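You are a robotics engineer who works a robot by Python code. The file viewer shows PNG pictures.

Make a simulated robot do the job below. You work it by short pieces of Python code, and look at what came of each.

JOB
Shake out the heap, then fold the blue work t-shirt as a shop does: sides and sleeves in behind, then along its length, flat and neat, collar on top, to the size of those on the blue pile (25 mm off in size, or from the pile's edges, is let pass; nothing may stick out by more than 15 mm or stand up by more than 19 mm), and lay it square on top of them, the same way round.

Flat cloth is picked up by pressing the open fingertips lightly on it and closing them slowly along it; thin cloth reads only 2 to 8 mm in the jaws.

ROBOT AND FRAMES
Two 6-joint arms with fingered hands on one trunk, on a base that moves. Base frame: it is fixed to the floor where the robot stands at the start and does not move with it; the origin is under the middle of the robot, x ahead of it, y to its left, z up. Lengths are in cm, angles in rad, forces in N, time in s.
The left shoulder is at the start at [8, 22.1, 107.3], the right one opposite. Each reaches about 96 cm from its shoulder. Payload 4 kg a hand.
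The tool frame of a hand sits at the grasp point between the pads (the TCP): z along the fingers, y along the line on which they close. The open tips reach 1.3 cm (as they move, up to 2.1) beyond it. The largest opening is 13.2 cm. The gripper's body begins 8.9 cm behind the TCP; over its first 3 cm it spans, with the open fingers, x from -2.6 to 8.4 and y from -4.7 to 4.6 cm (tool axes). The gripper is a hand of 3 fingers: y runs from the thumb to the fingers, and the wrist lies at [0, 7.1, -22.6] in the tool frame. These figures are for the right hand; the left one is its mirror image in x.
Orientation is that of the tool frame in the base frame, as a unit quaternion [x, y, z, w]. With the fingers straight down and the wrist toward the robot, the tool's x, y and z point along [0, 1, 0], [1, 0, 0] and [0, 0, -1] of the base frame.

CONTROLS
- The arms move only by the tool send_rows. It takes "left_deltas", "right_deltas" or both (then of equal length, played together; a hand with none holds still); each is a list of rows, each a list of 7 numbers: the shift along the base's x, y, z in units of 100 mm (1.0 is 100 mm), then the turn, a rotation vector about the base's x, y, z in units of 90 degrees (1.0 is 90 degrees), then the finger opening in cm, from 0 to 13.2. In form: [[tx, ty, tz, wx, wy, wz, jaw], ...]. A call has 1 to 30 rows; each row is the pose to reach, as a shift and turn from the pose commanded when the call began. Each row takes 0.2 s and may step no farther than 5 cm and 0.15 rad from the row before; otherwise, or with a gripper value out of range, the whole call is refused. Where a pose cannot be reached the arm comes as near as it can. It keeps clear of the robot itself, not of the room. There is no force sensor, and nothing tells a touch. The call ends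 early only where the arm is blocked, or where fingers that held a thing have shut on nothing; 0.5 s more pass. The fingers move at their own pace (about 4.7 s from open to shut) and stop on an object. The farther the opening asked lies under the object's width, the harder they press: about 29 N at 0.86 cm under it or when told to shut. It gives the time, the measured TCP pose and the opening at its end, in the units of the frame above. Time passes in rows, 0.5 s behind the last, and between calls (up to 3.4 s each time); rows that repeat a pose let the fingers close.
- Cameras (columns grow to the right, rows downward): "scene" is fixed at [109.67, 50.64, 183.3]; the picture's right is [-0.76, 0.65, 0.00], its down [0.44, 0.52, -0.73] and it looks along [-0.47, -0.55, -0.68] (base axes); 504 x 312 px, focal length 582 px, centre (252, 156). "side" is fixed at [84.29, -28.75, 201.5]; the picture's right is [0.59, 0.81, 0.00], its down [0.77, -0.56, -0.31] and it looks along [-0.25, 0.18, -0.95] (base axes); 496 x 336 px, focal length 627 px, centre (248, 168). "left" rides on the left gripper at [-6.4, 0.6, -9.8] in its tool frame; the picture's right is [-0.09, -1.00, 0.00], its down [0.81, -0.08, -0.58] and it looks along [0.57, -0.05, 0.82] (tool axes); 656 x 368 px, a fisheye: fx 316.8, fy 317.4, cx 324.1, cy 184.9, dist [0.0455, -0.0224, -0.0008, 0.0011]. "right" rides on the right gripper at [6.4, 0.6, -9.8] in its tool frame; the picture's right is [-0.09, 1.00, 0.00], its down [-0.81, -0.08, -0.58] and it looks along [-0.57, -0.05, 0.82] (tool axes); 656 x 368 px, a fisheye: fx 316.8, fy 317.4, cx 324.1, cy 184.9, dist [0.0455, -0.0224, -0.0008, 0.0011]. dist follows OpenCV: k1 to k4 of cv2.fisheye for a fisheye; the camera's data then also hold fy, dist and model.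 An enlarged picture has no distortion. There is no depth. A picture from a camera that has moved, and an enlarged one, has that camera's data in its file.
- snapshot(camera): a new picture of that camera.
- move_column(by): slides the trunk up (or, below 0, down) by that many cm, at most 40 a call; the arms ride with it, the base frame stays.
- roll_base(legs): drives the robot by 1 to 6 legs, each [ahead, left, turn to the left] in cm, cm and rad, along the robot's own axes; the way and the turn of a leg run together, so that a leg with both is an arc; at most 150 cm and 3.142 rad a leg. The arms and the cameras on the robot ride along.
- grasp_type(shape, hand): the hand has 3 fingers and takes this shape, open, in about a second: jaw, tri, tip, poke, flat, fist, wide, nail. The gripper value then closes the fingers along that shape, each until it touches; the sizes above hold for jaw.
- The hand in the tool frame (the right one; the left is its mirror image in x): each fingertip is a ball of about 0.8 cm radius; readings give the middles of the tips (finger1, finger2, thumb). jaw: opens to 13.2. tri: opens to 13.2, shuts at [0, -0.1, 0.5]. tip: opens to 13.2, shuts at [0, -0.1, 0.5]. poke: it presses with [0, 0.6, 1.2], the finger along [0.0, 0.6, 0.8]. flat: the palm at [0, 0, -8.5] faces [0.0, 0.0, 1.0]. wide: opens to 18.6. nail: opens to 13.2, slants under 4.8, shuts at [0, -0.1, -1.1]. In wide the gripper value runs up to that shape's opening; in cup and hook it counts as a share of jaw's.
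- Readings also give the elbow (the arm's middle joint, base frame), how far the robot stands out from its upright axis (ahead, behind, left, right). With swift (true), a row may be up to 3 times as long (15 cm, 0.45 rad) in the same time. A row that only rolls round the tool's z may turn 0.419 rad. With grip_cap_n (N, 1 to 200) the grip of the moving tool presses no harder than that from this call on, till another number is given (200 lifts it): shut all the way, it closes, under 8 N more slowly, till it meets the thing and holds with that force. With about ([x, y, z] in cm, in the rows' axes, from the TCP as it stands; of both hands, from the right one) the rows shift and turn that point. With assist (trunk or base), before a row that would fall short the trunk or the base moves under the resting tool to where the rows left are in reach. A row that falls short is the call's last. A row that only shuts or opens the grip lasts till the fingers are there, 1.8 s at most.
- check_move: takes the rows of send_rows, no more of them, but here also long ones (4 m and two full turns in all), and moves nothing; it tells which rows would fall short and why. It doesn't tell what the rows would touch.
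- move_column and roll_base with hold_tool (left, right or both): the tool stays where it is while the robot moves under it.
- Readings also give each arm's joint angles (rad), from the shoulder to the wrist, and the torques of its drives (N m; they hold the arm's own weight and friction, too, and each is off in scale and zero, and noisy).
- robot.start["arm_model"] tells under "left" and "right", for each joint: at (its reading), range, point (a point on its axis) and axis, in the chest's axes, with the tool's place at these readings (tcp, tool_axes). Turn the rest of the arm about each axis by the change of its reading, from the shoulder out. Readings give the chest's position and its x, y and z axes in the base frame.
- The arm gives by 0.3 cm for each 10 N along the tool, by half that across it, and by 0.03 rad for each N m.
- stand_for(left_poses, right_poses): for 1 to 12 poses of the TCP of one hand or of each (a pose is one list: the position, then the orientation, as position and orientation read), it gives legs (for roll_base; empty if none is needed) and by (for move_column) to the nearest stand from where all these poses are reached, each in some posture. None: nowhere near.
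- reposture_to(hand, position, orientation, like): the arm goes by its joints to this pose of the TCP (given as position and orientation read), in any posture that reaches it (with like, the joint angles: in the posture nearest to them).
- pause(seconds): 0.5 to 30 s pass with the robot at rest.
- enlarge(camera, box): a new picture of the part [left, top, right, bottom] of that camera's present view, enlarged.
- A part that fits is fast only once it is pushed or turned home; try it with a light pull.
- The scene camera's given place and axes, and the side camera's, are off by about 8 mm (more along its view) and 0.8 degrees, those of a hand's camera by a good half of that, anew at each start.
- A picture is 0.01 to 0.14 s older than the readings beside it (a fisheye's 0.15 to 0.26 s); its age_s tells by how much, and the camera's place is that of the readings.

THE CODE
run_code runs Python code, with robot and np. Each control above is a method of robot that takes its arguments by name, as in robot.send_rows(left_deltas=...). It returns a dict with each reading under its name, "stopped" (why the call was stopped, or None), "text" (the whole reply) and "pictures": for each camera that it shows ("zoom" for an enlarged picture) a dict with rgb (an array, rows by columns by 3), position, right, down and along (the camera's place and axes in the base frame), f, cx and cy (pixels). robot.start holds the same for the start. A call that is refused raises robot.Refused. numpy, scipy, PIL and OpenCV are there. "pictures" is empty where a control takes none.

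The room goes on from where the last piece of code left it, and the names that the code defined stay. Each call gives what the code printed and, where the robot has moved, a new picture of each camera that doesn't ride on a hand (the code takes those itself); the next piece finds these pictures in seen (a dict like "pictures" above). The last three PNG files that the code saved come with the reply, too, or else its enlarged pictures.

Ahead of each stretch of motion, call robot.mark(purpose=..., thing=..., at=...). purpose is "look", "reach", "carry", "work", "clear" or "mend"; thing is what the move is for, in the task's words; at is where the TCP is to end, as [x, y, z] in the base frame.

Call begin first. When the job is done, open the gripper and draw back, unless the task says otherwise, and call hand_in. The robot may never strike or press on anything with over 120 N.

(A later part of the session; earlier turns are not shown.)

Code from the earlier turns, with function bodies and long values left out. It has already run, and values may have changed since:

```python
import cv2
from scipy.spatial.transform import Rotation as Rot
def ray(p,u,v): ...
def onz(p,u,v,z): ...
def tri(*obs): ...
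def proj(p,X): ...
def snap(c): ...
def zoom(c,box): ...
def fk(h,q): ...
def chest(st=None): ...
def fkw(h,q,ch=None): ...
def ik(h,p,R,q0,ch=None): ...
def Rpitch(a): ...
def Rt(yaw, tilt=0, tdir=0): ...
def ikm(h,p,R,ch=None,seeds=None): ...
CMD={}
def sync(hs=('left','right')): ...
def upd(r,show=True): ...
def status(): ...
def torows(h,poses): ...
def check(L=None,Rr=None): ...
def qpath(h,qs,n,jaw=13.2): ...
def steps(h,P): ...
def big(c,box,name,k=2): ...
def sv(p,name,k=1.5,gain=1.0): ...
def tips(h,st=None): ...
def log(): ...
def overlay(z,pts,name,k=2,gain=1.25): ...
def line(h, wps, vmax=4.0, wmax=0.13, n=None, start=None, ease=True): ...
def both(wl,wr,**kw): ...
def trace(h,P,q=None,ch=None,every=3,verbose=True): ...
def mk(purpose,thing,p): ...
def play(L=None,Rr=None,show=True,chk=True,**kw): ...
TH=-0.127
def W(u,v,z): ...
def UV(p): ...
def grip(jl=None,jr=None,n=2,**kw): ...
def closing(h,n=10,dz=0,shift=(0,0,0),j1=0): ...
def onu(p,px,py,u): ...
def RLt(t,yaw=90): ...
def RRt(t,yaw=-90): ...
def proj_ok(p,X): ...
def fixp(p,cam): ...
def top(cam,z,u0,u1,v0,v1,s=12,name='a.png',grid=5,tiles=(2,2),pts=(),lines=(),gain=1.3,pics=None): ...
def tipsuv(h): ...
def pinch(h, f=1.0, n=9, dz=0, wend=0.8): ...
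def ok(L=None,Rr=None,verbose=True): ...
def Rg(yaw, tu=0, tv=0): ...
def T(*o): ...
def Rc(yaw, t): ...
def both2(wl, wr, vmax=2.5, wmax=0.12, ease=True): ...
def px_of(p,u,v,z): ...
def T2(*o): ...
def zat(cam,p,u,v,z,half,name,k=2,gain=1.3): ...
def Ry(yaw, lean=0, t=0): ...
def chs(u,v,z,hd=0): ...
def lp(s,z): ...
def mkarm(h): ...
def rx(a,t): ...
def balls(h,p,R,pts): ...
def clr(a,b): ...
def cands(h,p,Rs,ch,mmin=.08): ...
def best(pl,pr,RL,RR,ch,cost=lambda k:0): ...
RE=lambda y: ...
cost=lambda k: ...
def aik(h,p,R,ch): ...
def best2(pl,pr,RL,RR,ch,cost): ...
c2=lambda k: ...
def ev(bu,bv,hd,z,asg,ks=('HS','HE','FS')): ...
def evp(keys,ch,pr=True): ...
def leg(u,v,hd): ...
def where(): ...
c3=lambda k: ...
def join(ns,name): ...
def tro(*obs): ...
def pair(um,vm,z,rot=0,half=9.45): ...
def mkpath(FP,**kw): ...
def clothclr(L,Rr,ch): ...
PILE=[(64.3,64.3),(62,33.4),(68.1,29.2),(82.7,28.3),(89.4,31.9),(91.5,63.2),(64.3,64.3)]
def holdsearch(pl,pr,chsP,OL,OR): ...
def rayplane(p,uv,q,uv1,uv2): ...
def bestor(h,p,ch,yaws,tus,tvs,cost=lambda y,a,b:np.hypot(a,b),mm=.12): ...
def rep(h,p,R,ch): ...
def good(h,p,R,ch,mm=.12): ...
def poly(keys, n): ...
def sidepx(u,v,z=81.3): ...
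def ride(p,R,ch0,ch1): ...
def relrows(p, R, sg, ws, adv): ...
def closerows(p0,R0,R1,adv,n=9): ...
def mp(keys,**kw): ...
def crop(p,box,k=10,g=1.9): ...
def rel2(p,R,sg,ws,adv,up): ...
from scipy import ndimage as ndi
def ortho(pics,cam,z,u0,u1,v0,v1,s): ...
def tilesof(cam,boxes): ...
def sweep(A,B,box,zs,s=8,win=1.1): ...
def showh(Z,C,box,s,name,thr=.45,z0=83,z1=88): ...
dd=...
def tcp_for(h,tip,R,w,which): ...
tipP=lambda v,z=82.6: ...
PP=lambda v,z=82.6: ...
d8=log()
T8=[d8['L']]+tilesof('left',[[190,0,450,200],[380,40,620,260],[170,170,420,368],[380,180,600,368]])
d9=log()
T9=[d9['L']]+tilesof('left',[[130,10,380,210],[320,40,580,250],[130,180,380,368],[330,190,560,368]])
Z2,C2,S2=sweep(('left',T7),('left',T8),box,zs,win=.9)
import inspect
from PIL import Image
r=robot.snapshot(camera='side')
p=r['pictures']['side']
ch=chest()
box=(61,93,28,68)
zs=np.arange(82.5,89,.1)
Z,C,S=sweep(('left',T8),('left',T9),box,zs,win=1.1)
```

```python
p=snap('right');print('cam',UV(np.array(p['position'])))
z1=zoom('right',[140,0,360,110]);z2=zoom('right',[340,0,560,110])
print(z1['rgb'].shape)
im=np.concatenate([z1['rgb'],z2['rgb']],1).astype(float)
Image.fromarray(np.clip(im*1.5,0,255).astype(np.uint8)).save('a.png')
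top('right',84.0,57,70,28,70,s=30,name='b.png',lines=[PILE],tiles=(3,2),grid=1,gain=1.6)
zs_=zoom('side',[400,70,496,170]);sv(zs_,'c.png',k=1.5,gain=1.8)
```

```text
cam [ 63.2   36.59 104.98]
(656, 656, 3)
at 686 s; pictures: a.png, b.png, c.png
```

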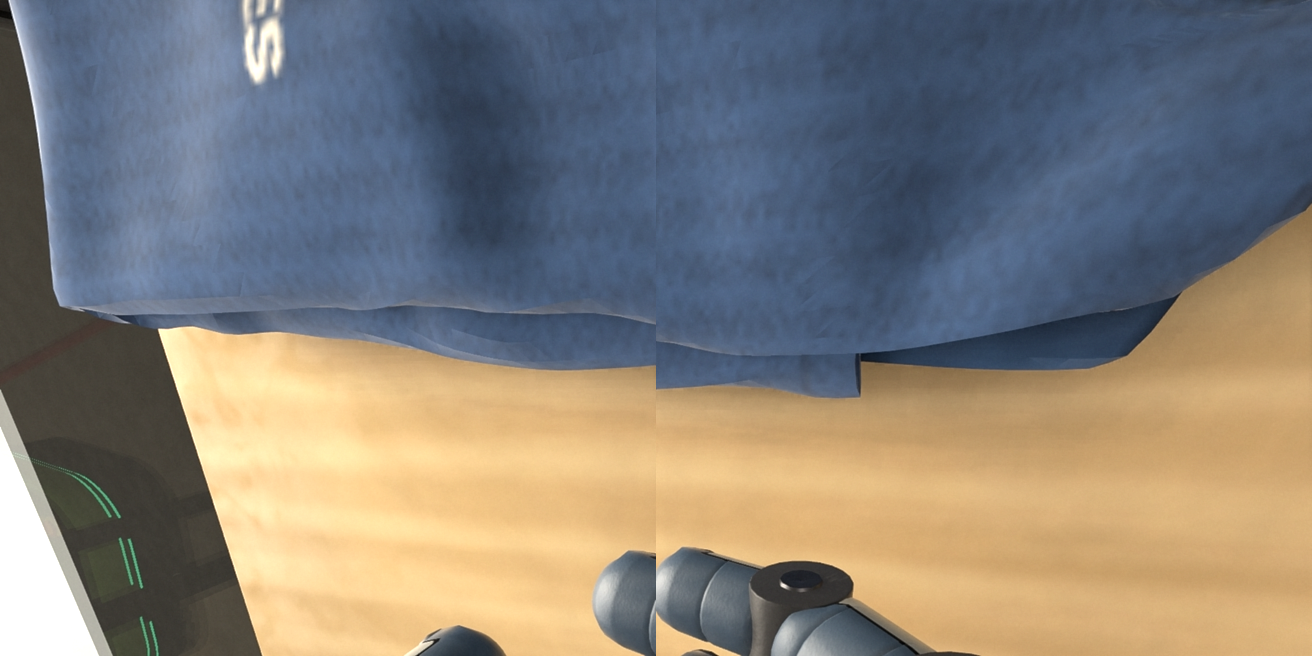

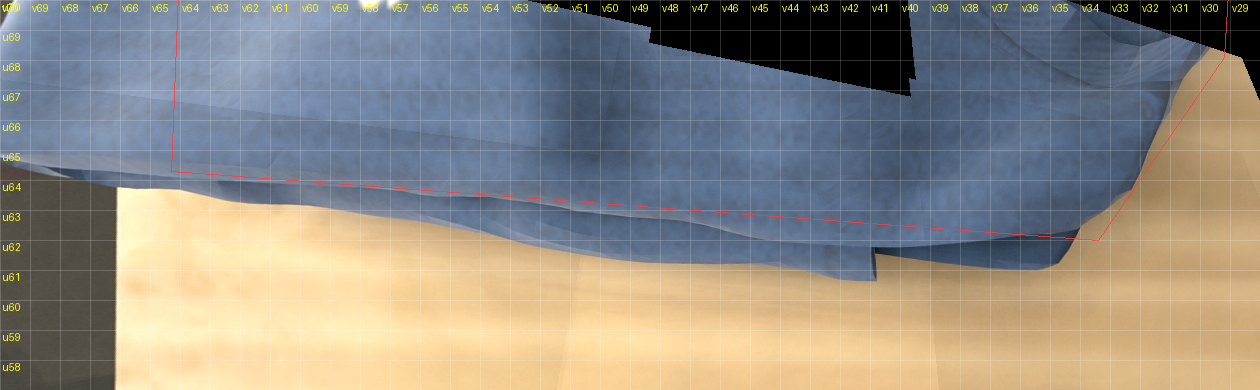

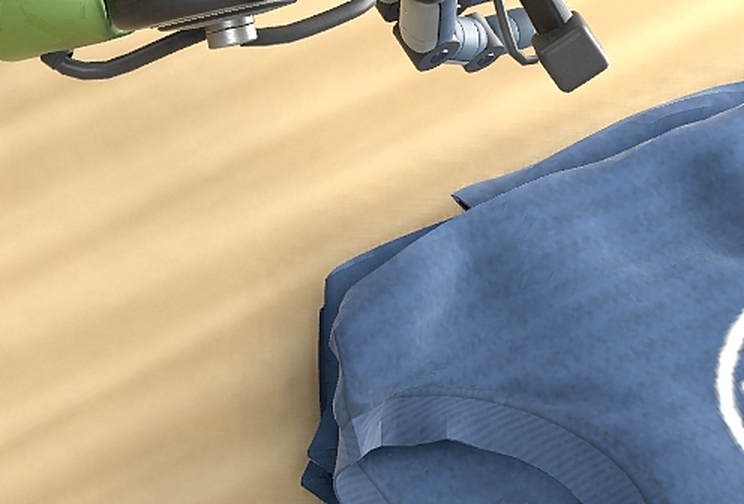

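```python
ch=chest()
Rt=Ry(-107,-.05,.3);w=5.6
pe=tcp_for('right',W(61.5,42.8,84.25),Rt,w,'f1')
def tipsat(p,R,w): return np.round([UV(p+R@np.array(l)) for l in ([1.2,(w+1.6)/2,.5],[-1.2,(w+1.6)/2,.5],[0,-(w+1.6)/2,.4])],2)
print(tipsat(pe,Rt,w))
du=W(1,0,0)
p0=pe-du*2.6
print(evp([((CMD['left'][0],CMD['left'][1]),(p,Rt)) for p in (p0+[0,0,5],p0,pe)],ch))
print(evp([((W(90,57,92),Ry(90,0,.25)),(p,Rt)) for p in (p0+[0,0,5],p0,pe)],ch))
print(evp([((CMD['left'][0],CMD['left'][1]),(CMD['right'][0],CMD['right'][1]))],ch))
```

```text
[[61.5  42.8  84.25]
 [59.31 43.49 83.54]
 [62.43 50.04 84.35]]
['m0.11/0.04 c-1.9 e101/97', 'm0.11/0.01 c-2.0 e101/96', 'm0.11/0.06 c-0.6 e101/97']
Traceback (most recent call last):
  File "code274", line 9, in <module>
    print(evp([((W(90,57,92),Ry(90,0,.25)),(p,Rt)) for p in (p0+[0,0,5],p0,pe)],ch))
                             ~~^^^^^^^^^^
  File "code68", line 9, in Ry
    return Rg(yaw,lean*np.cos(a)+t*np.cos(b),lean*np.sin(a)+t*np.sin(b))
  File "code44", line 4, in Rg
    return Rt(rad(yaw)+TH,np.hypot(tu,tv),TH+np.arctan2(tv,tu))
TypeError: 'numpy.ndarray' object is not callable
at 686 s; pictures: none, as the robot has not moved
```

```python
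Rh=Rt.copy()
def Rt(a,tilt=0,d=0):
    R0=np.array([[-np.sin(a),np.cos(a),0],[np.cos(a),np.sin(a),0],[0,0,-1.]]).T
    return Rot.from_rotvec(np.array([np.sin(d),-np.cos(d),0])*tilt).as_matrix()@R0
print(np.abs(Ry(-107,-.05,.3)-Rh).max(),np.abs(Ry(97,-.2,.45)-CMD['left'][1]).max(),np.abs(Ry(-93,-.5,.1)-CMD['right'][1]).max())
print(evp([((CMD['left'][0],CMD['left'][1]),(CMD['right'][0],CMD['right'][1]))],ch))
for yaw,l,t in [(-107,-.05,.3),(-107,0,0),(-107,0,.15),(-93,-.3,.1),(-93,-.5,.1),(-93,-.4,.2),(-75,-.4,.1)]:
    R_=Ry(yaw,l,t);pe=tcp_for('right',W(61.5,42.8,84.25),R_,5.6,'f1');p0=pe-du*2.6
    for nm,Lp in (('now',(CMD['left'][0],CMD['left'][1])),('far',(W(90,57,92),Ry(90,0,.25))),('far2',(W(90,57,99),Ry(97,-.2,.3)))):
        print(yaw,l,t,nm,evp([(Lp,(p,R_)) for p in (p0+[0,0,5],p0,pe)],ch))
```

```text
5.551115123125783e-17 1.1102230246251565e-16 8.326672684688674e-17
['m0.11/0.39 c5.4 e101/94']
-107 -0.05 0.3 now ['m0.11/0.04 c-1.9 e101/97', 'm0.11/0.01 c-2.0 e101/96', 'm0.11/0.06 c-0.6 e101/97']
-107 -0.05 0.3 far ['m0.18/0.04 c-3.9 e109/97', 'm0.18/0.01 c-1.7 e109/96', 'm0.18/0.06 c-2.2 e109/97']
-107 -0.05 0.3 far2 ['m0.15/0.04 c-2.3 e110/97', 'm0.15/0.01 c0.0 e110/96', 'm0.15/0.06 c-0.3 e110/97']
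-107 0 0 now ['m0.11/0.02 c0.9 e101/98', 'm0.11/0.03 c2.3 e101/97', 'm0.11/0.08 c4.2 e101/98']
-107 0 0 far ['m0.18/0.02 c-2.3 e109/98', 'm0.18/0.03 c-1.3 e109/97', 'm0.18/0.08 c-0.2 e109/98']
-107 0 0 far2 ['m0.15/0.02 c-0.3 e110/98', 'm0.15/0.03 c0.7 e110/97', 'm0.15/0.08 c1.8 e110/98']
-107 0 0.15 now ['m0.11/0.03 c-0.7 e101/98', 'm0.11/0.03 c0.0 e101/97', 'm0.11/0.07 c1.6 e101/98']
-107 0 0.15 far ['m0.18/0.03 c-4.0 e109/98', 'm0.18/0.03 c-2.7 e109/97', 'm0.18/0.07 c-2.3 e109/98']
-107 0 0.15 far2 ['m0.15/0.03 c-1.9 e110/98', 'm0.15/0.03 c-0.7 e110/97', 'm0.15/0.07 c-0.3 e110/98']
-93 -0.3 0.1 now ['m0.11/0.33 c1.9 e101/95', 'm0.11/0.38 c2.8 e101/95', 'm0.11/0.44 c4.9 e101/95']
-93 -0.3 0.1 far ['m0.18/0.33 c0.3 e109/95', 'm0.18/0.38 c4.1 e109/95', 'm0.18/0.44 c4.9 e109/95']
-93 -0.3 0.1 far2 ['m0.15/0.33 c2.2 e110/95', 'm0.15/0.38 c5.7 e110/95', 'm0.15/0.44 c6.5 e110/95']
-93 -0.5 0.1 now ['m0.11/0.43 c3.4 e101/94', 'm0.11/0.52 c4.3 e101/94', 'm0.11/0.58 c6.2 e101/94']
-93 -0.5 0.1 far ['m0.18/0.43 c2.4 e109/94', 'm0.18/0.52 c5.9 e109/94', 'm0.18/0.58 c6.5 e109/94']
-93 -0.5 0.1 far2 ['m0.15/0.43 c4.3 e110/94', 'm0.15/0.52 c7.6 e110/94', 'm0.15/0.58 c8.2 e110/94']
-93 -0.4 0.2 now ['m0.11/0.38 c1.6 e101/94', 'm0.11/0.43 c2.7 e101/94', 'm0.11/0.50 c4.6 e101/94']
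-93 -0.4 0.2 far ['m0.18/0.38 c1.2 e109/94', 'm0.18/0.43 c4.9 e109/94', 'm0.18/0.50 c5.4 e109/94']
-93 -0.4 0.2 far2 ['m0.15/0.38 c3.0 e110/94', 'm0.15/0.43 c6.5 e110/94', 'm0.15/0.50 c7.1 e110/94']
-75 -0.4 0.1 now ['m0.11/0.69 c3.4 e101/95', 'm0.11/0.80 c4.4 e101/94', 'm0.11/0.83 c6.4 e101/95']
-75 -0.4 0.1 far ['m0.18/0.69 c2.0 e109/95', 'm0.18/0.80 c5.5 e109/94', 'm0.18/0.83 c6.3 e109/95']
-75 -0.4 0.1 far2 ['m0.15/0.69 c3.9 e110/95', 'm0.15/0.80 c7.2 e110/94', 'm0.15/0.83 c8.0 e110/95']
at 686 s; pictures: none, as the robot has not moved
```

```python
RL=Ry(88,0,.25)
pp=W(89.5,58.5,86.25)
print(tipsat(pp,RL,4.0))
print(evp([((p,RL),(CMD['right'][0],CMD['right'][1])) for p in (pp+[0,0,6],pp)],ch))
mk('reach','blue work t-shirt',pp+[0,0,5])
L=line('left',[(pp+[0,0,5],RL,4.0)],vmax=1.2,n=15)
play(L=L)
da=log();Ta=tilesof('left',[[150,0,350,200],[300,0,500,200],[150,150,350,350],[300,150,500,350]])
sv(da['L'],'a.png',k=2,gain=1.2)
```

```text
[[88.56 61.33 85.47]
 [90.88 61.25 86.06]
 [89.5  55.7  85.86]]
['m0.14/0.39 c4.2 e110/94', 'm0.27/0.39 c4.0 e110/94']
left [96.2, 46.94, 91.23] w 3.96 q [ 0.25  0.88  0.    0.9   0.76 -1.86  1.19] cmd [96.19 46.69 91.25]
right [62.86, 34.55, 96.03] w 1.41 q [-0.77  0.12  0.    2.11  0.5  -1.13  2.62] cmd [62.85 34.32 96.  ]
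t 689.3 chest [23.36, 11.63, 131.03] base [22.91, 11.61, 0.074]
at 689 s; pictures: scene, side, a.png
```

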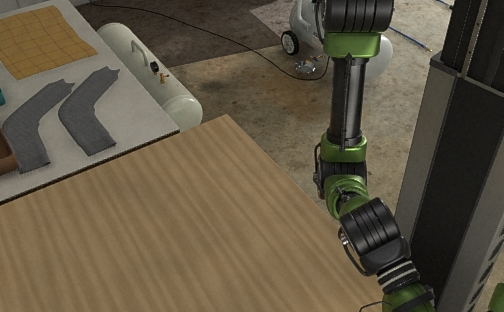

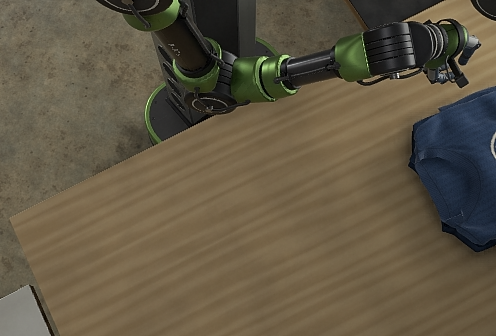

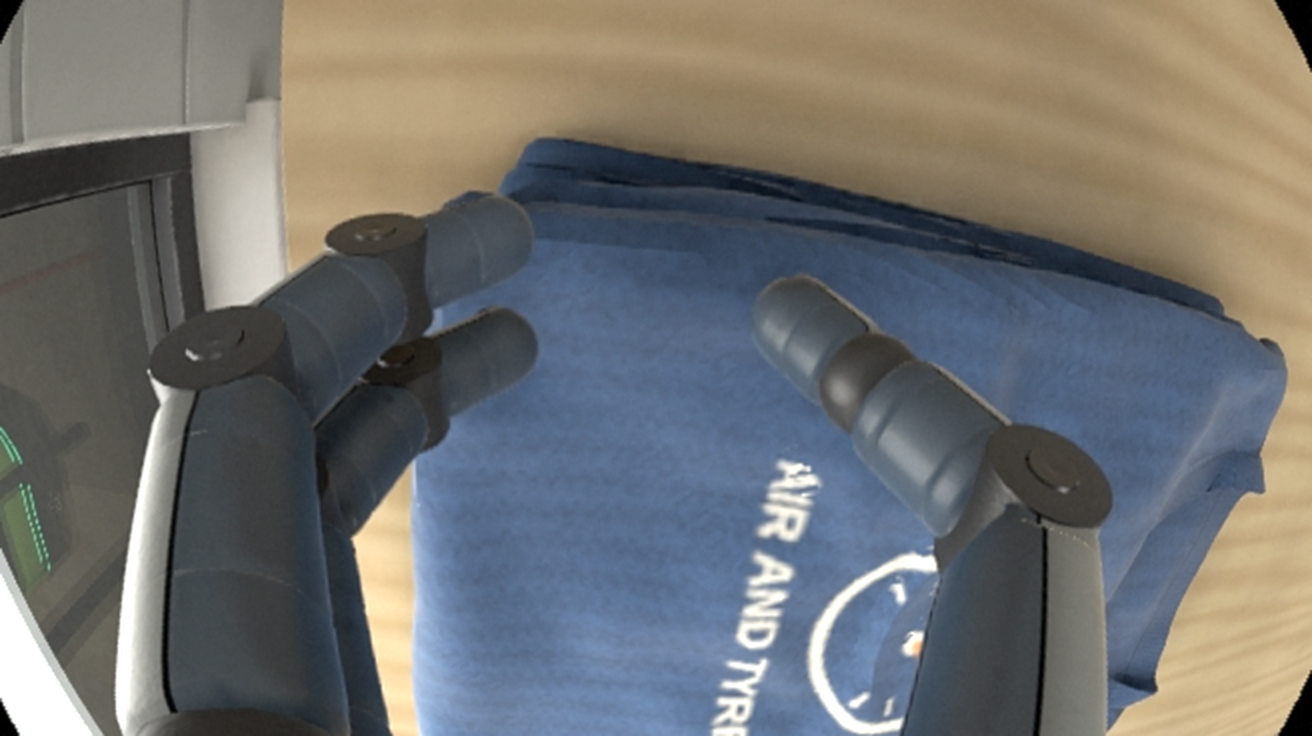

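```python
print(UV(np.array(da['L']['position'])))
BX=[[150,0,350,200],[300,0,500,200],[150,150,350,350],[300,150,500,350],[450,80,650,280]]
Ta=tilesof('left',BX)
mk('work','blue work t-shirt',pp)
L=line('left',[(pp,RL,4.0)],vmax=1.2);L+=[L[-1]]*3
play(L=L)
db=log();print(tipsuv('left'))
L=line('left',[(pp+[0,0,5],RL,4.0)],vmax=1.6)
play(L=L)
dc=log();Tc=tilesof('left',BX)
im=np.concatenate([np.concatenate([Ta[0]['rgb'],Ta[1]['rgb']],1),np.concatenate([Tc[0]['rgb'],Tc[1]['rgb']],1)],0)
Image.fromarray(im).save('a.png');sv(db['L'],'b.png',k=2,gain=1.2)
```

```text
[ 93.25  59.24 102.28]
left [96.27, 46.93, 86.46] w 4.05 q [ 0.25  0.88  0.    0.76  0.73 -1.75  1.09] cmd [96.19 46.69 86.25]
right [62.83, 34.54, 96.01] w 1.41 q [-0.77  0.12  0.    2.11  0.5  -1.13  2.62] cmd [62.85 34.32 96.  ]
t 691.2 chest [23.28, 11.6, 131.04] base [22.91, 11.61, 0.074]
[[90.96 61.49 86.33]
 [88.64 61.58 85.75]
 [89.5  55.86 86.04]]
left [96.24, 46.93, 91.2] w 4.02 q [ 0.25  0.88  0.    0.9   0.76 -1.86  1.19] cmd [96.19 46.69 91.25]
right [62.86, 34.56, 95.97] w 1.41 q [-0.77  0.12  0.    2.11  0.5  -1.13  2.62] cmd [62.85 34.32 96.  ]
t 692.7 chest [23.37, 11.63, 131.03] base [22.91, 11.6, 0.074]
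at 693 s; pictures: scene, side, a.png, b.png
```

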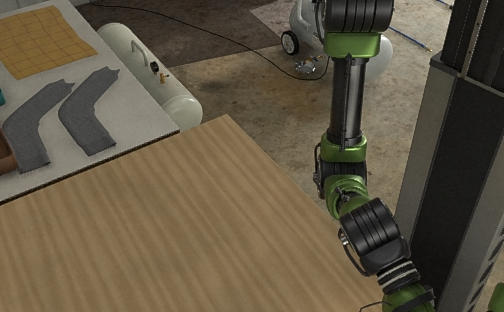

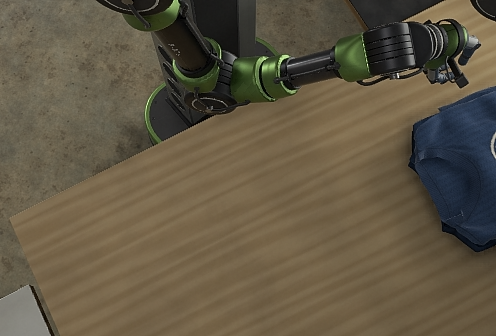

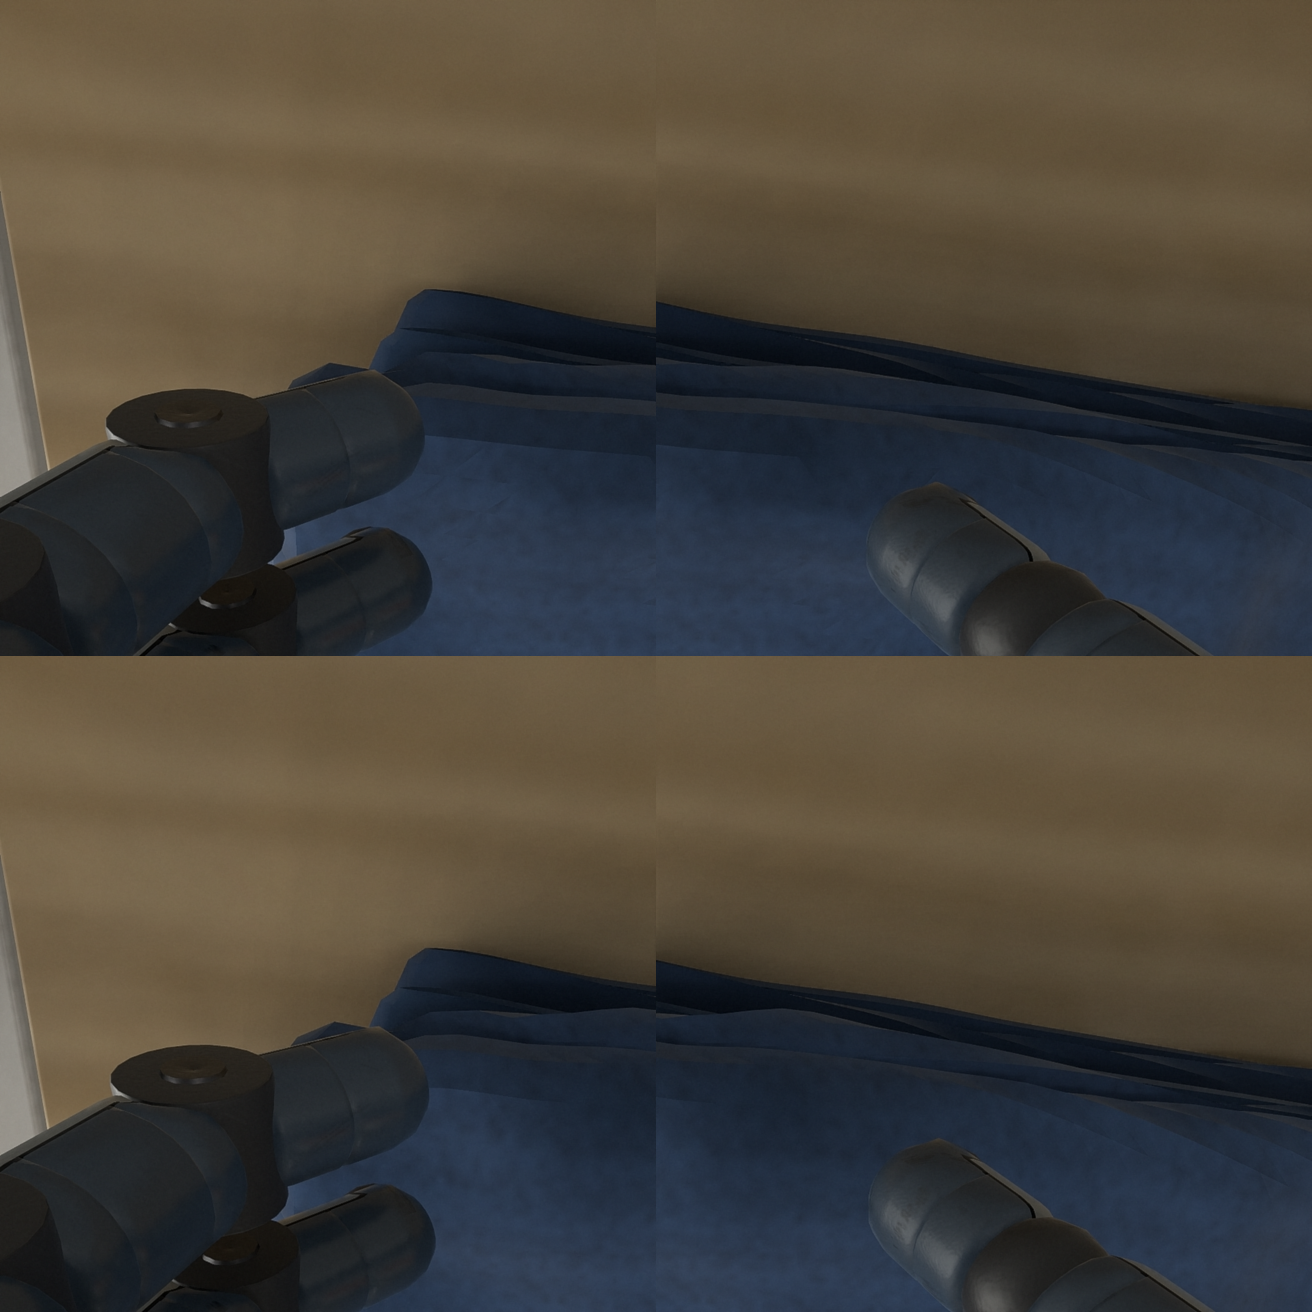

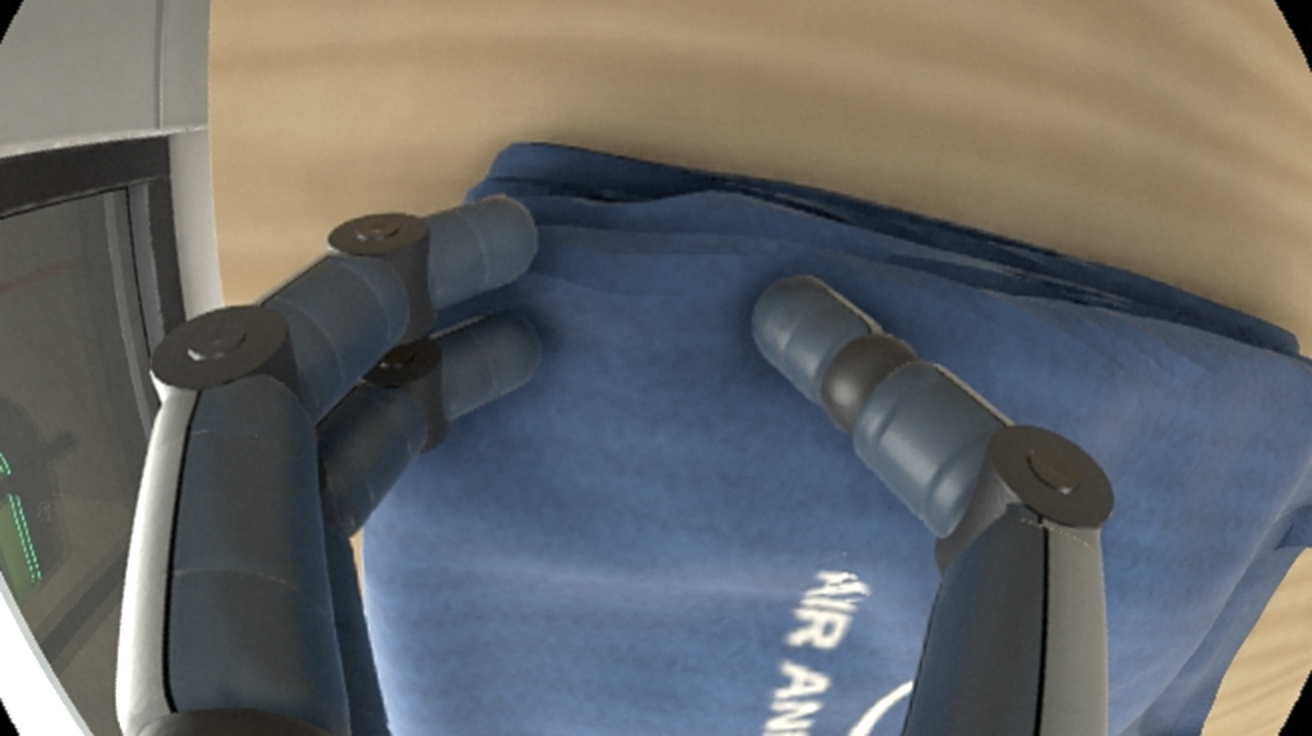

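```python
boxf=(81,93,44,66);zs=np.arange(83.5,89,.1)
Z1,C1,_=sweep(('left',Ta),('left',T9),boxf,zs,win=1.0);showh(Z1,C1,boxf,8,'a.png',thr=.3,z0=84,z1=88)
p2=W(88.6,49,91.25)
mk('reach','blue work t-shirt',p2)
play(L=line('left',[(p2,RL,4.0)],vmax=2.5))
dd=log();Td=tilesof('left',BX+[[0,80,200,280]])
Z2,C2,_=sweep(('left',Tc),('left',Td),boxf,zs,win=1.0);showh(Z2,C2,boxf,8,'b.png',thr=.3,z0=84,z1=88)
sv(dd['L'],'c.png',k=2,gain=1.2)
```

```text
Traceback (most recent call last):
  File "code278", line 5, in <module>
    play(L=line('left',[(p2,RL,4.0)],vmax=2.5))
    ~~~~^^^^^^^^^^^^^^^^^^^^^^^^^^^^^^^^^^^^^^^
  File "code19", line 10, in play
    if 'fall short' in r['text']: raise RuntimeError('CHECK n=%d: '%n+r['text'][:700])
                                  ^^^^^^^^^^^^^^^^^^^^^^^^^^^^^^^^^^^^^^^^^^^^^^^^^^^^
RuntimeError: CHECK n=6: left hand would fall short: row 4, 5, 6 (row 4: the arm would meet the other arm; short by 2.0 cm and 0.0 rad; no clear posture reaches the last pose from here; it does with the base 0.0 cm ahead and -10.0 to the left; it does with the tool turned by [-0.209, -0.157, -0.052] rad about the base axes; with assist the robot looks for a place from which the rows are in reach)
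left fingertips at the last pose, as now bent (base frame): [[95.8, 40.1, 91.1], [93.5, 40.5, 90.5], [93.7, 34.7, 90.9]]
at 693 s; pictures: scene, side, a.png
```

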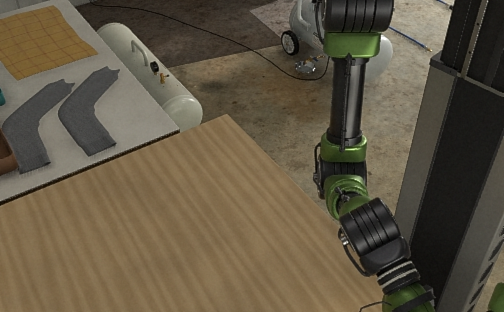

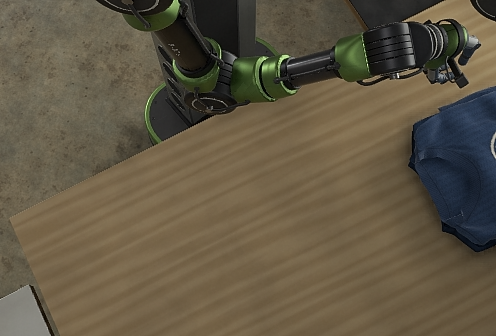

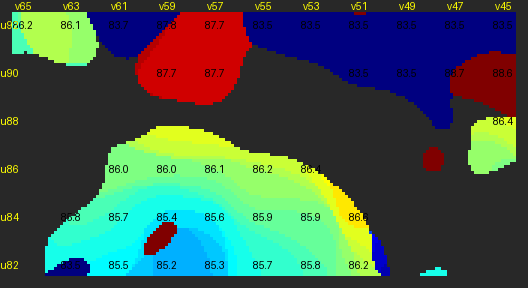

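```python
p2=W(89.0,54.3,91.25)
mk('reach','blue work t-shirt',p2)
play(L=line('left',[(p2,RL,4.0)],vmax=2.0))
dd=log();Td=tilesof('left',BX+[[0,80,200,280]])
Z2,C2,_=sweep(('left',Tc),('left',Td),boxf,zs,win=1.0);showh(Z2,C2,boxf,8,'b.png',thr=.3,z0=84,z1=88)
sv(dd['L'],'c.png',k=2,gain=1.2)
```

```text
left [95.17, 42.85, 91.25] w 4.02 q [ 0.19  0.79  0.    1.06  0.77 -1.87  1.28] cmd [95.16 42.59 91.25]
right [62.86, 34.56, 95.98] w 1.41 q [-0.77  0.12  0.    2.11  0.5  -1.13  2.62] cmd [62.85 34.32 96.  ]
t 693.9 chest [23.35, 11.62, 131.03] base [22.91, 11.61, 0.074]
at 694 s; pictures: scene, side, b.png, c.png
```

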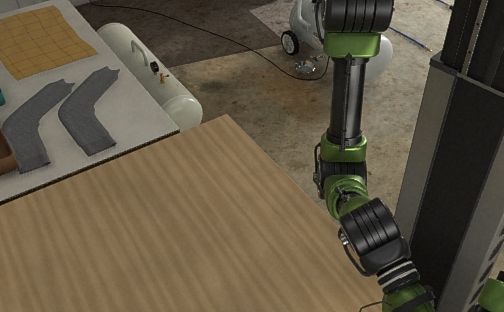

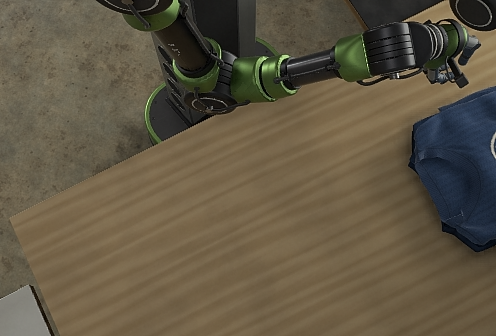

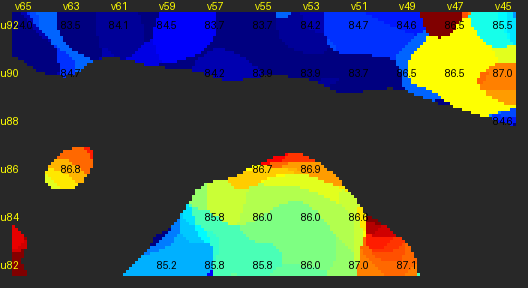

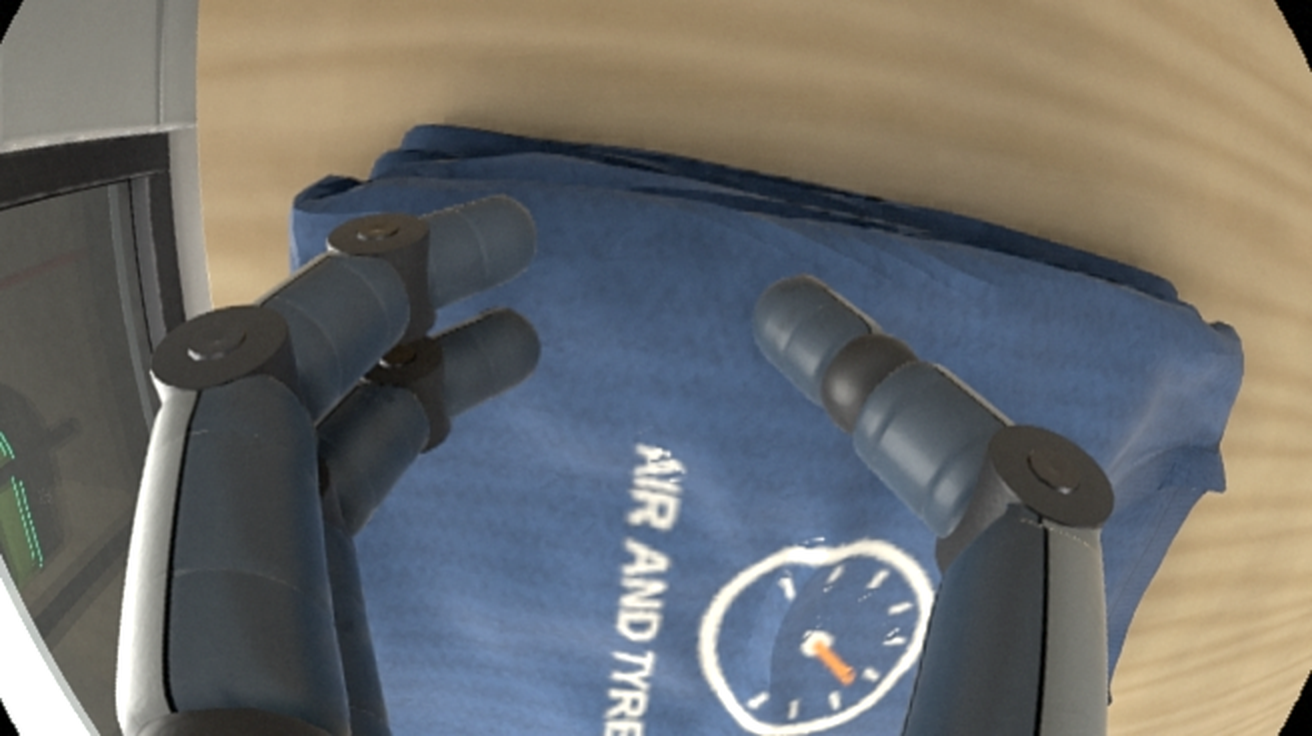

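```python
def gray(p): return np.clip(p['rgb'].astype(float).mean(2)/np.median(p['rgb'].astype(float).mean(2))*90,0,255).astype(np.uint8)
A=da['L']['rgb'];B=dc['L']['rgb']
ov=np.stack([A.mean(2),B.mean(2),B.mean(2)],-1)
Image.fromarray(np.clip(ov*1.5,0,255).astype(np.uint8)).resize((1312,736),Image.LANCZOS).save('a.png')
boxm=(70,93,30,66)
Z3,C3,_=sweep(('left',Tc),('left',Td),boxm,zs,win=.8);showh(Z3,C3,boxm,8,'b.png',thr=.25,z0=84,z1=88)
```

```text
at 694 s; pictures: a.png, b.png
```

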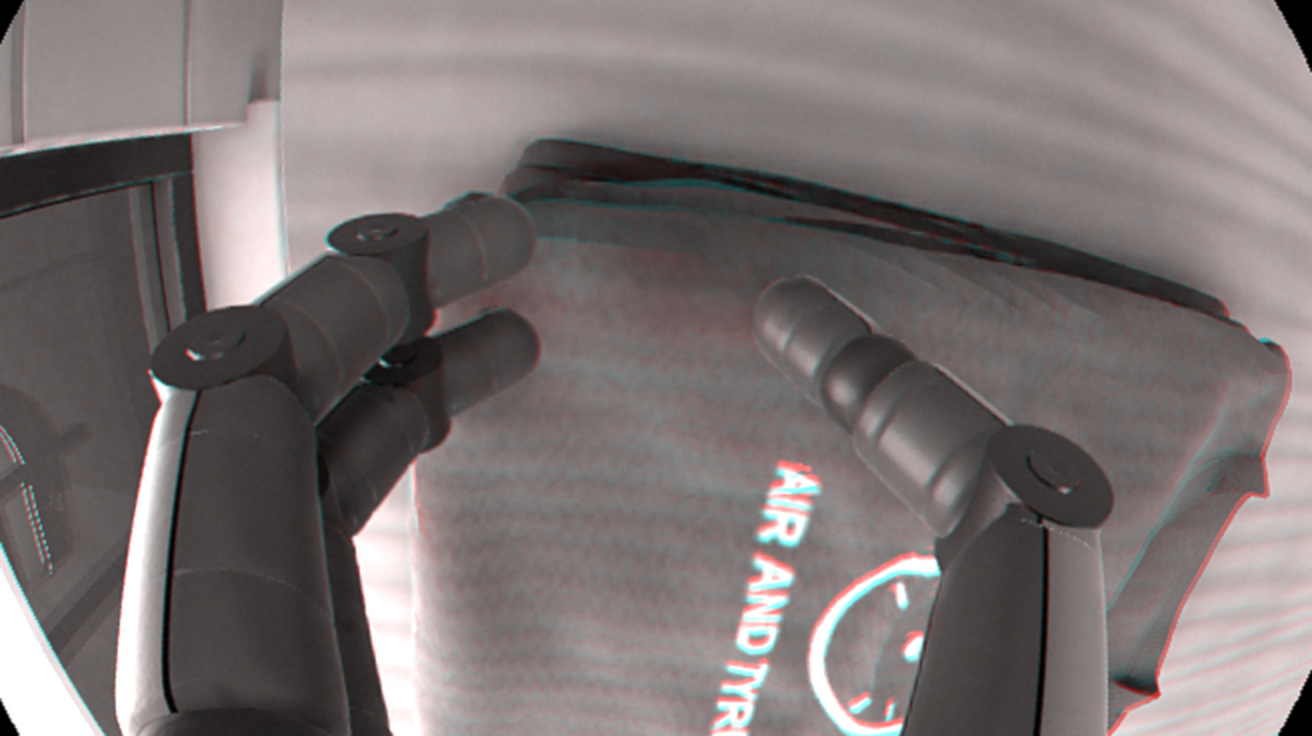

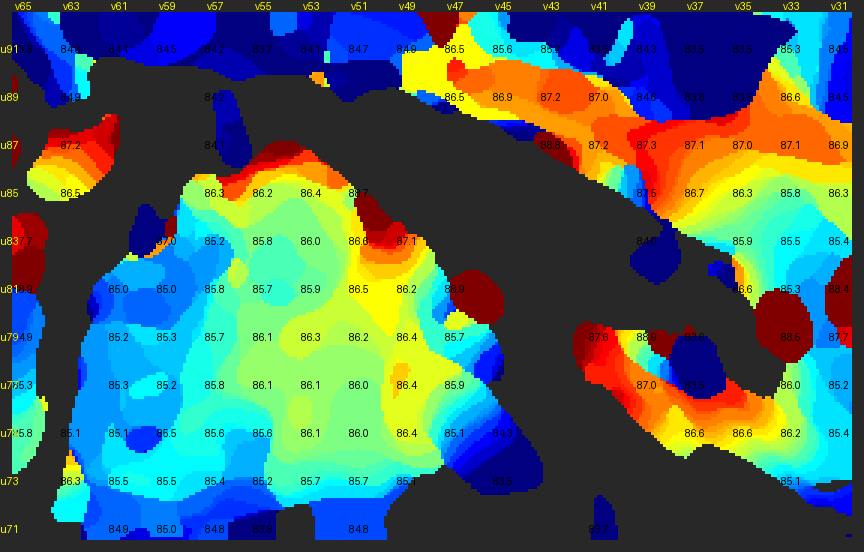

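```python
p2=W(85.5,58.5,91.25)
print(evp([((p2,RL),(CMD['right'][0],CMD['right'][1]))],ch))
mk('look','blue work t-shirt',p2)
play(L=line('left',[(p2,RL,4.0)],vmax=2.0))
de=log();Te=tilesof('left',BX+[[0,80,200,280]])
boxf=(80,93,40,68)
Z2,C2,_=sweep(('left',Tc),('left',Te),boxf,zs,win=.6);showh(Z2,C2,boxf,8,'a.png',thr=.3,z0=84,z1=88)
Z3,C3,_=sweep(('left',Td),('left',Te),boxf,zs,win=.6);showh(Z3,C3,boxf,8,'b.png',thr=.3,z0=84,z1=88)
sv(de['L'],'c.png',k=2,gain=1.2)
```

```text
['m0.06/0.39 c3.3 e106/94']
left [92.22, 47.36, 91.19] w 4.02 q [ 0.28  0.74  0.    1.15  0.78 -1.96  1.25] cmd [92.22 47.2  91.25]
right [62.86, 34.56, 95.98] w 1.41 q [-0.77  0.12  0.    2.11  0.5  -1.13  2.62] cmd [62.85 34.32 96.  ]
t 695.1 chest [23.34, 11.64, 131.04] base [22.91, 11.61, 0.074]
at 695 s; pictures: scene, side, a.png, b.png, c.png
```

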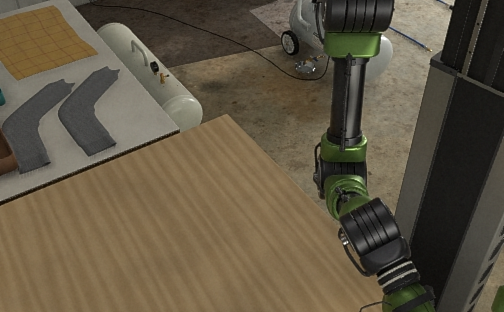

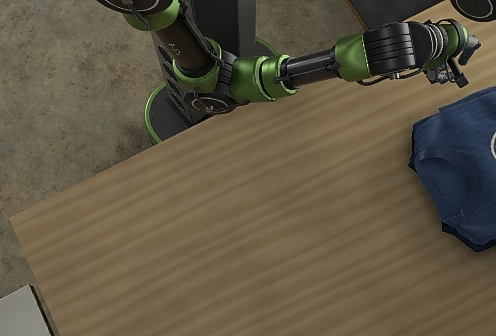

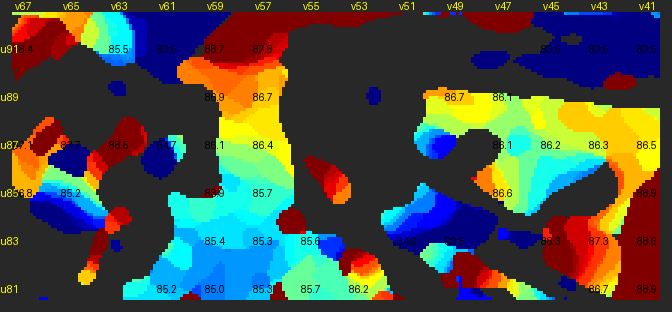

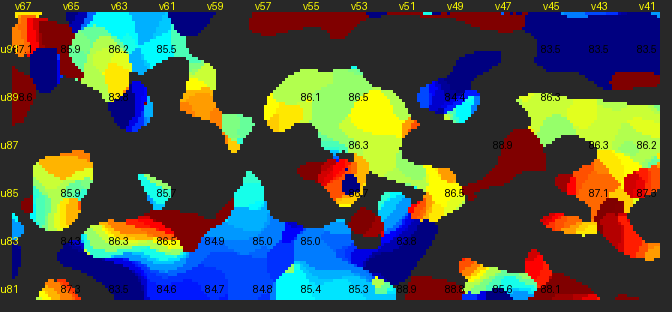

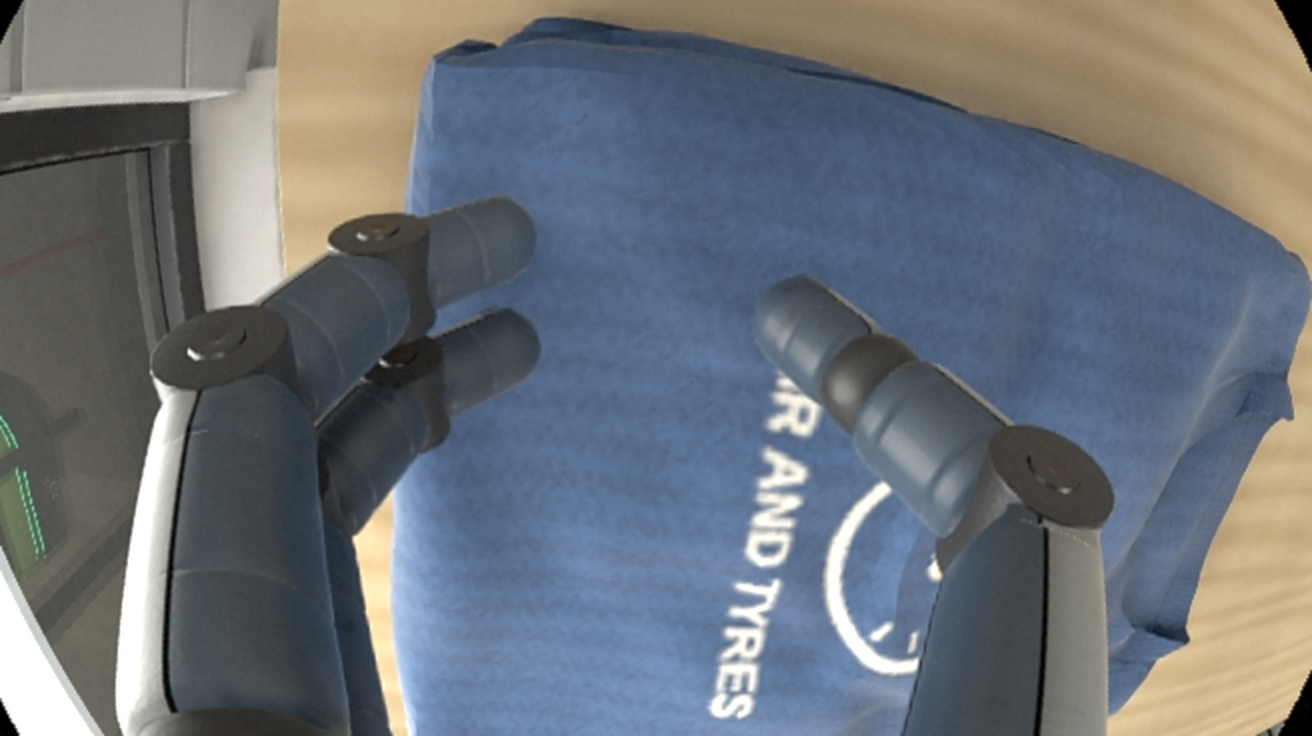

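```python
FM4=np.zeros((368,656),np.uint8)
for pg in ([(110,736),(110,590),(140,360),(195,298),(250,292),(325,238),(380,202),(470,184),(525,188),(552,240),(552,375),(455,438),(426,466),(368,538),(398,736)],[(742,300),(798,262),(885,318),(1015,412),(1085,422),(1128,490),(1118,736),(888,736),(926,532),(843,446),(742,354)]):
    cv2.fillPoly(FM4,[np.array(pg,np.int32)//2],1)
def grid3(z,box,s):
    u0,u1,v0,v1=box;H=int((u1-u0)*s);Wd=int((v1-v0)*s);vv,uu=np.mgrid[0:H,0:Wd]
    U=u1-(vv+.5)/s;V=v1-(uu+.5)/s
    return np.stack([U*np.cos(TH)-V*np.sin(TH),U*np.sin(TH)+V*np.cos(TH),np.full(U.shape,float(z))],-1)
def msweep(views,box,zs,s=8,win=.8,cam='left'):
    out=[];N=[]
    for z in zs:
        X=grid3(z,box,s);ims=[]
        for tiles,full,mask in views:
            a,m=ortho(tiles,cam,z,*box,s)
            if mask is not None:
                uv,ok_=proj_ok(fixp(full,cam),X);uv=uv.astype(np.float32)
                m&=~(cv2.remap(mask,uv[...,0],uv[...,1],cv2.INTER_NEAREST)>0)
            mf=m.astype(np.float32);g=lambda x,sg:ndi.gaussian_filter(x*mf,sg)/(ndi.gaussian_filter(mf,sg)+1e-6)
            h=np.clip(g(a,.9)-g(a,.45*s),-.04,.04);ims.append((h,ndi.binary_erosion(m,iterations=2)))
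        num=0;da_=0;db_=0;cnt=0
        for i in range(len(ims)):
            for j in range(i+1,len(ims)):
                m=(ims[i][1]&ims[j][1]).astype(np.float32);a,b=ims[i][0]*m,ims[j][0]*m
                num=num+a*b;da_=da_+a*a;db_=db_+b*b;cnt=cnt+m
        G=lambda x:ndi.gaussian_filter(x,win*s)
        n=G(num)/np.sqrt(G(da_)*G(db_)+1e-12);n[G(cnt)<.4]=-1;out.append(n)
    S=np.array(out);return zs[S.argmax(0)],S.max(0),S
zs=np.arange(84,88.6,.1)
boxf=(74,92,32,68)
Z2,C2,_=msweep([(Tc,dc['L'],FM4),(Td,dd['L'],FM4),(Te,de['L'],FM4)],boxf,zs,win=.7);showh(Z2,C2,boxf,8,'a.png',thr=.25,z0=84,z1=88)
Z3,C3,_=msweep([(T9,d9['L'],None),(T8,d8['L'],None),(Ta,da['L'],FM4)],boxf,zs,win=.7);showh(Z3,C3,boxf,8,'b.png',thr=.25,z0=84,z1=88)
```

```text
at 695 s; pictures: a.png, b.png
```

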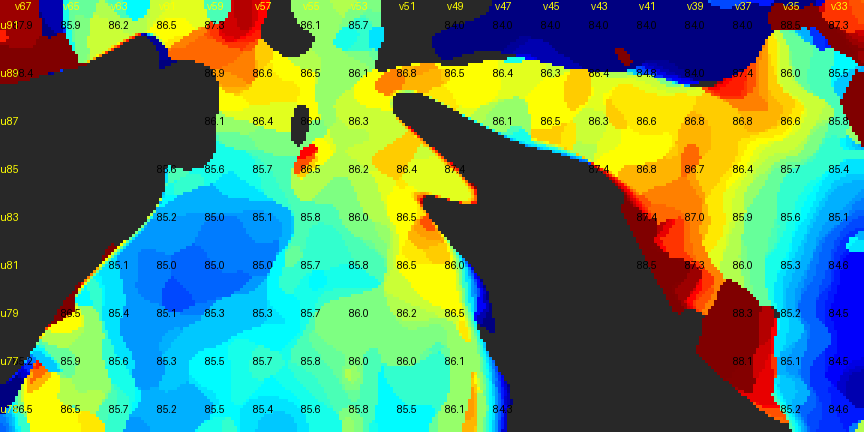

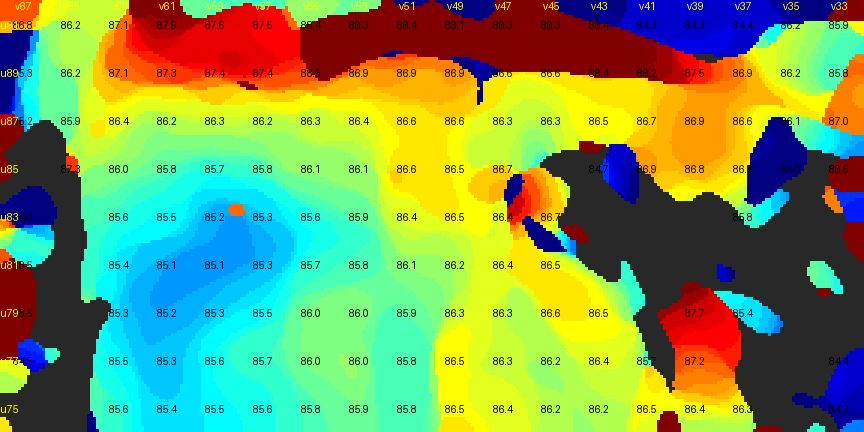

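```python
ch=chest()
Ls=[(W(89.3,51.3,91),RL),(W(89.3,51.3,86.3),RL),(W(88,39,86.3),RL),(W(82,41,86.3),RL),(W(78,39,86.3),RL),(W(78,39,91),RL)]
for pr_ in [(58,28,94),(58,22,94),(62,22,92),(62,18,92),(66,18,92),(56,16,95)]:
    print(pr_,evp([(l,(W(*pr_),Ry(-93,-.5,.1))) for l in Ls],ch))
print()
for yaw,l,t in [(88,0,.25),(100,0,.2),(110,0,.2),(110,-.1,.3)]:
    print(yaw,l,t,evp([((p,Ry(yaw,l,t)),(W(60,20,93),Ry(-93,-.5,.1))) for p,_ in Ls],ch))
for uv in [(88,38),(82,41),(78,39),(69,53)]:
    print(uv,[(y,l,t,rep('right',W(*uv,86.6),Ry(y,l,t),ch)) for y,l,t in ((-93,0,0.1),(-93,-.2,0.1),(-80,0,.1),(-60,0,.1))])
```

```text
(58, 28, 94) ['m0.16/0.20 c12.6 e106/93', 'm0.25/0.20 c12.4 e106/93', 'm0.30/0.20 c7.3 e102/93', 'm0.19/0.20 c9.5 e98/93', 'm0.16/0.20 c9.5 e96/93', 'm0.07/0.20 c9.4 e97/93']
(58, 22, 94) ['m0.16/0.12 c18.2 e106/93', 'm0.25/0.12 c18.0 e106/93', 'm0.30/0.12 c12.7 e102/93', 'm0.19/0.12 c14.9 e98/93', 'm0.16/0.12 c15.2 e96/93', 'm0.07/0.12 c15.0 e97/93']
(62, 22, 92) ['m0.16/0.25 c19.8 e106/93', 'm0.25/0.25 c19.6 e106/93', 'm0.30/0.25 c14.5 e102/93', 'm0.19/0.25 c16.8 e98/93', 'm0.16/0.25 c15.8 e96/93', 'm0.07/0.25 c16.1 e97/93']
(62, 18, 92) ['m0.16/0.22 c23.4 e106/93', 'm0.25/0.22 c23.3 e106/93', 'm0.30/0.22 c18.2 e102/93', 'm0.19/0.22 c20.3 e98/93', 'm0.16/0.22 c19.1 e96/93', 'm0.07/0.22 c19.4 e97/93']
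(66, 18, 92) ['m0.16/0.32 c24.8 e106/93', 'm0.25/0.32 c24.7 e106/93', 'm0.30/0.32 c19.6 e102/93', 'm0.19/0.32 c20.8 e98/93', 'm0.16/0.32 c16.9 e96/93', 'm0.07/0.32 c17.3 e97/93']
(56, 16, 95) ['m0.16/0.01 c23.5 e106/94', 'm0.25/0.01 c23.3 e106/94', 'm0.30/0.01 c17.7 e102/94', 'm0.19/0.01 c19.7 e98/94', 'm0.16/0.01 c20.1 e96/94', 'm0.07/0.01 c19.8 e97/94']

88 0 0.25 ['m0.16/0.17 c20.8 e106/93', 'm0.25/0.17 c20.6 e106/93', 'm0.30/0.17 c15.4 e102/93', 'm0.19/0.17 c17.6 e98/93', 'm0.16/0.17 c17.8 e96/93', 'm0.07/0.17 c17.7 e97/93']
100 0 0.2 ['m0.25/0.17 c20.2 e106/93', 'm0.34/0.17 c20.0 e105/93', 'm0.39/0.17 c15.1 e102/93', 'm0.28/0.17 c17.2 e98/93', 'm0.25/0.17 c17.2 e96/93', 'm0.16/0.17 c17.2 e97/93']
110 0 0.2 ['m0.34/0.17 c19.6 e105/93', 'm0.43/0.17 c19.5 e104/93', 'm0.48/0.17 c14.7 e101/93', 'm0.38/0.17 c17.1 e98/93', 'm0.35/0.17 c16.7 e96/93', 'm0.25/0.17 c16.9 e97/93']
110 -0.1 0.3 ['m0.40/0.17 c20.3 e103/93', 'm0.48/0.17 c20.3 e102/93', 'm0.56/0.17 c15.9 e99/93', 'm0.46/0.17 c18.4 e96/93', 'm0.44/0.17 c17.6 e95/93', 'm0.35/0.17 c18.0 e95/93']
(88, 38) [(-93, 0, 0.1, 'm0.77 e(34,-10,-23)'), (-93, -0.2, 0.1, 'm0.83 e(32,-12,-26)'), (-80, 0, 0.1, 'm0.67 e(35,-10,-22)'), (-60, 0, 0.1, 'm0.53 e(37,-10,-18)')]
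(82, 41) [(-93, 0, 0.1, 'm0.71 e(30,-8,-26)'), (-93, -0.2, 0.1, 'm0.80 e(29,-11,-29)'), (-80, 0, 0.1, 'm0.64 e(31,-9,-25)'), (-60, 0, 0.1, 'm0.48 e(33,-8,-23)')]
(78, 39) [(-93, 0, 0.1, 'm0.66 e(27,-10,-29)'), (-93, -0.2, 0.1, 'm0.74 e(25,-12,-31)'), (-80, 0, 0.1, 'm0.57 e(28,-10,-29)'), (-60, 0, 0.1, 'm0.40 e(30,-10,-27)')]
(69, 53) [(-93, 0, 0.1, 'm0.44 e(26,-2,-26)'), (-93, -0.2, 0.1, 'm0.51 e(24,-5,-29)'), (-80, 0, 0.1, 'm0.69 e(27,-2,-25)'), (-60, 0, 0.1, 'm0.64 e(28,-2,-23)')]
at 695 s; pictures: none, as the robot has not moved
```

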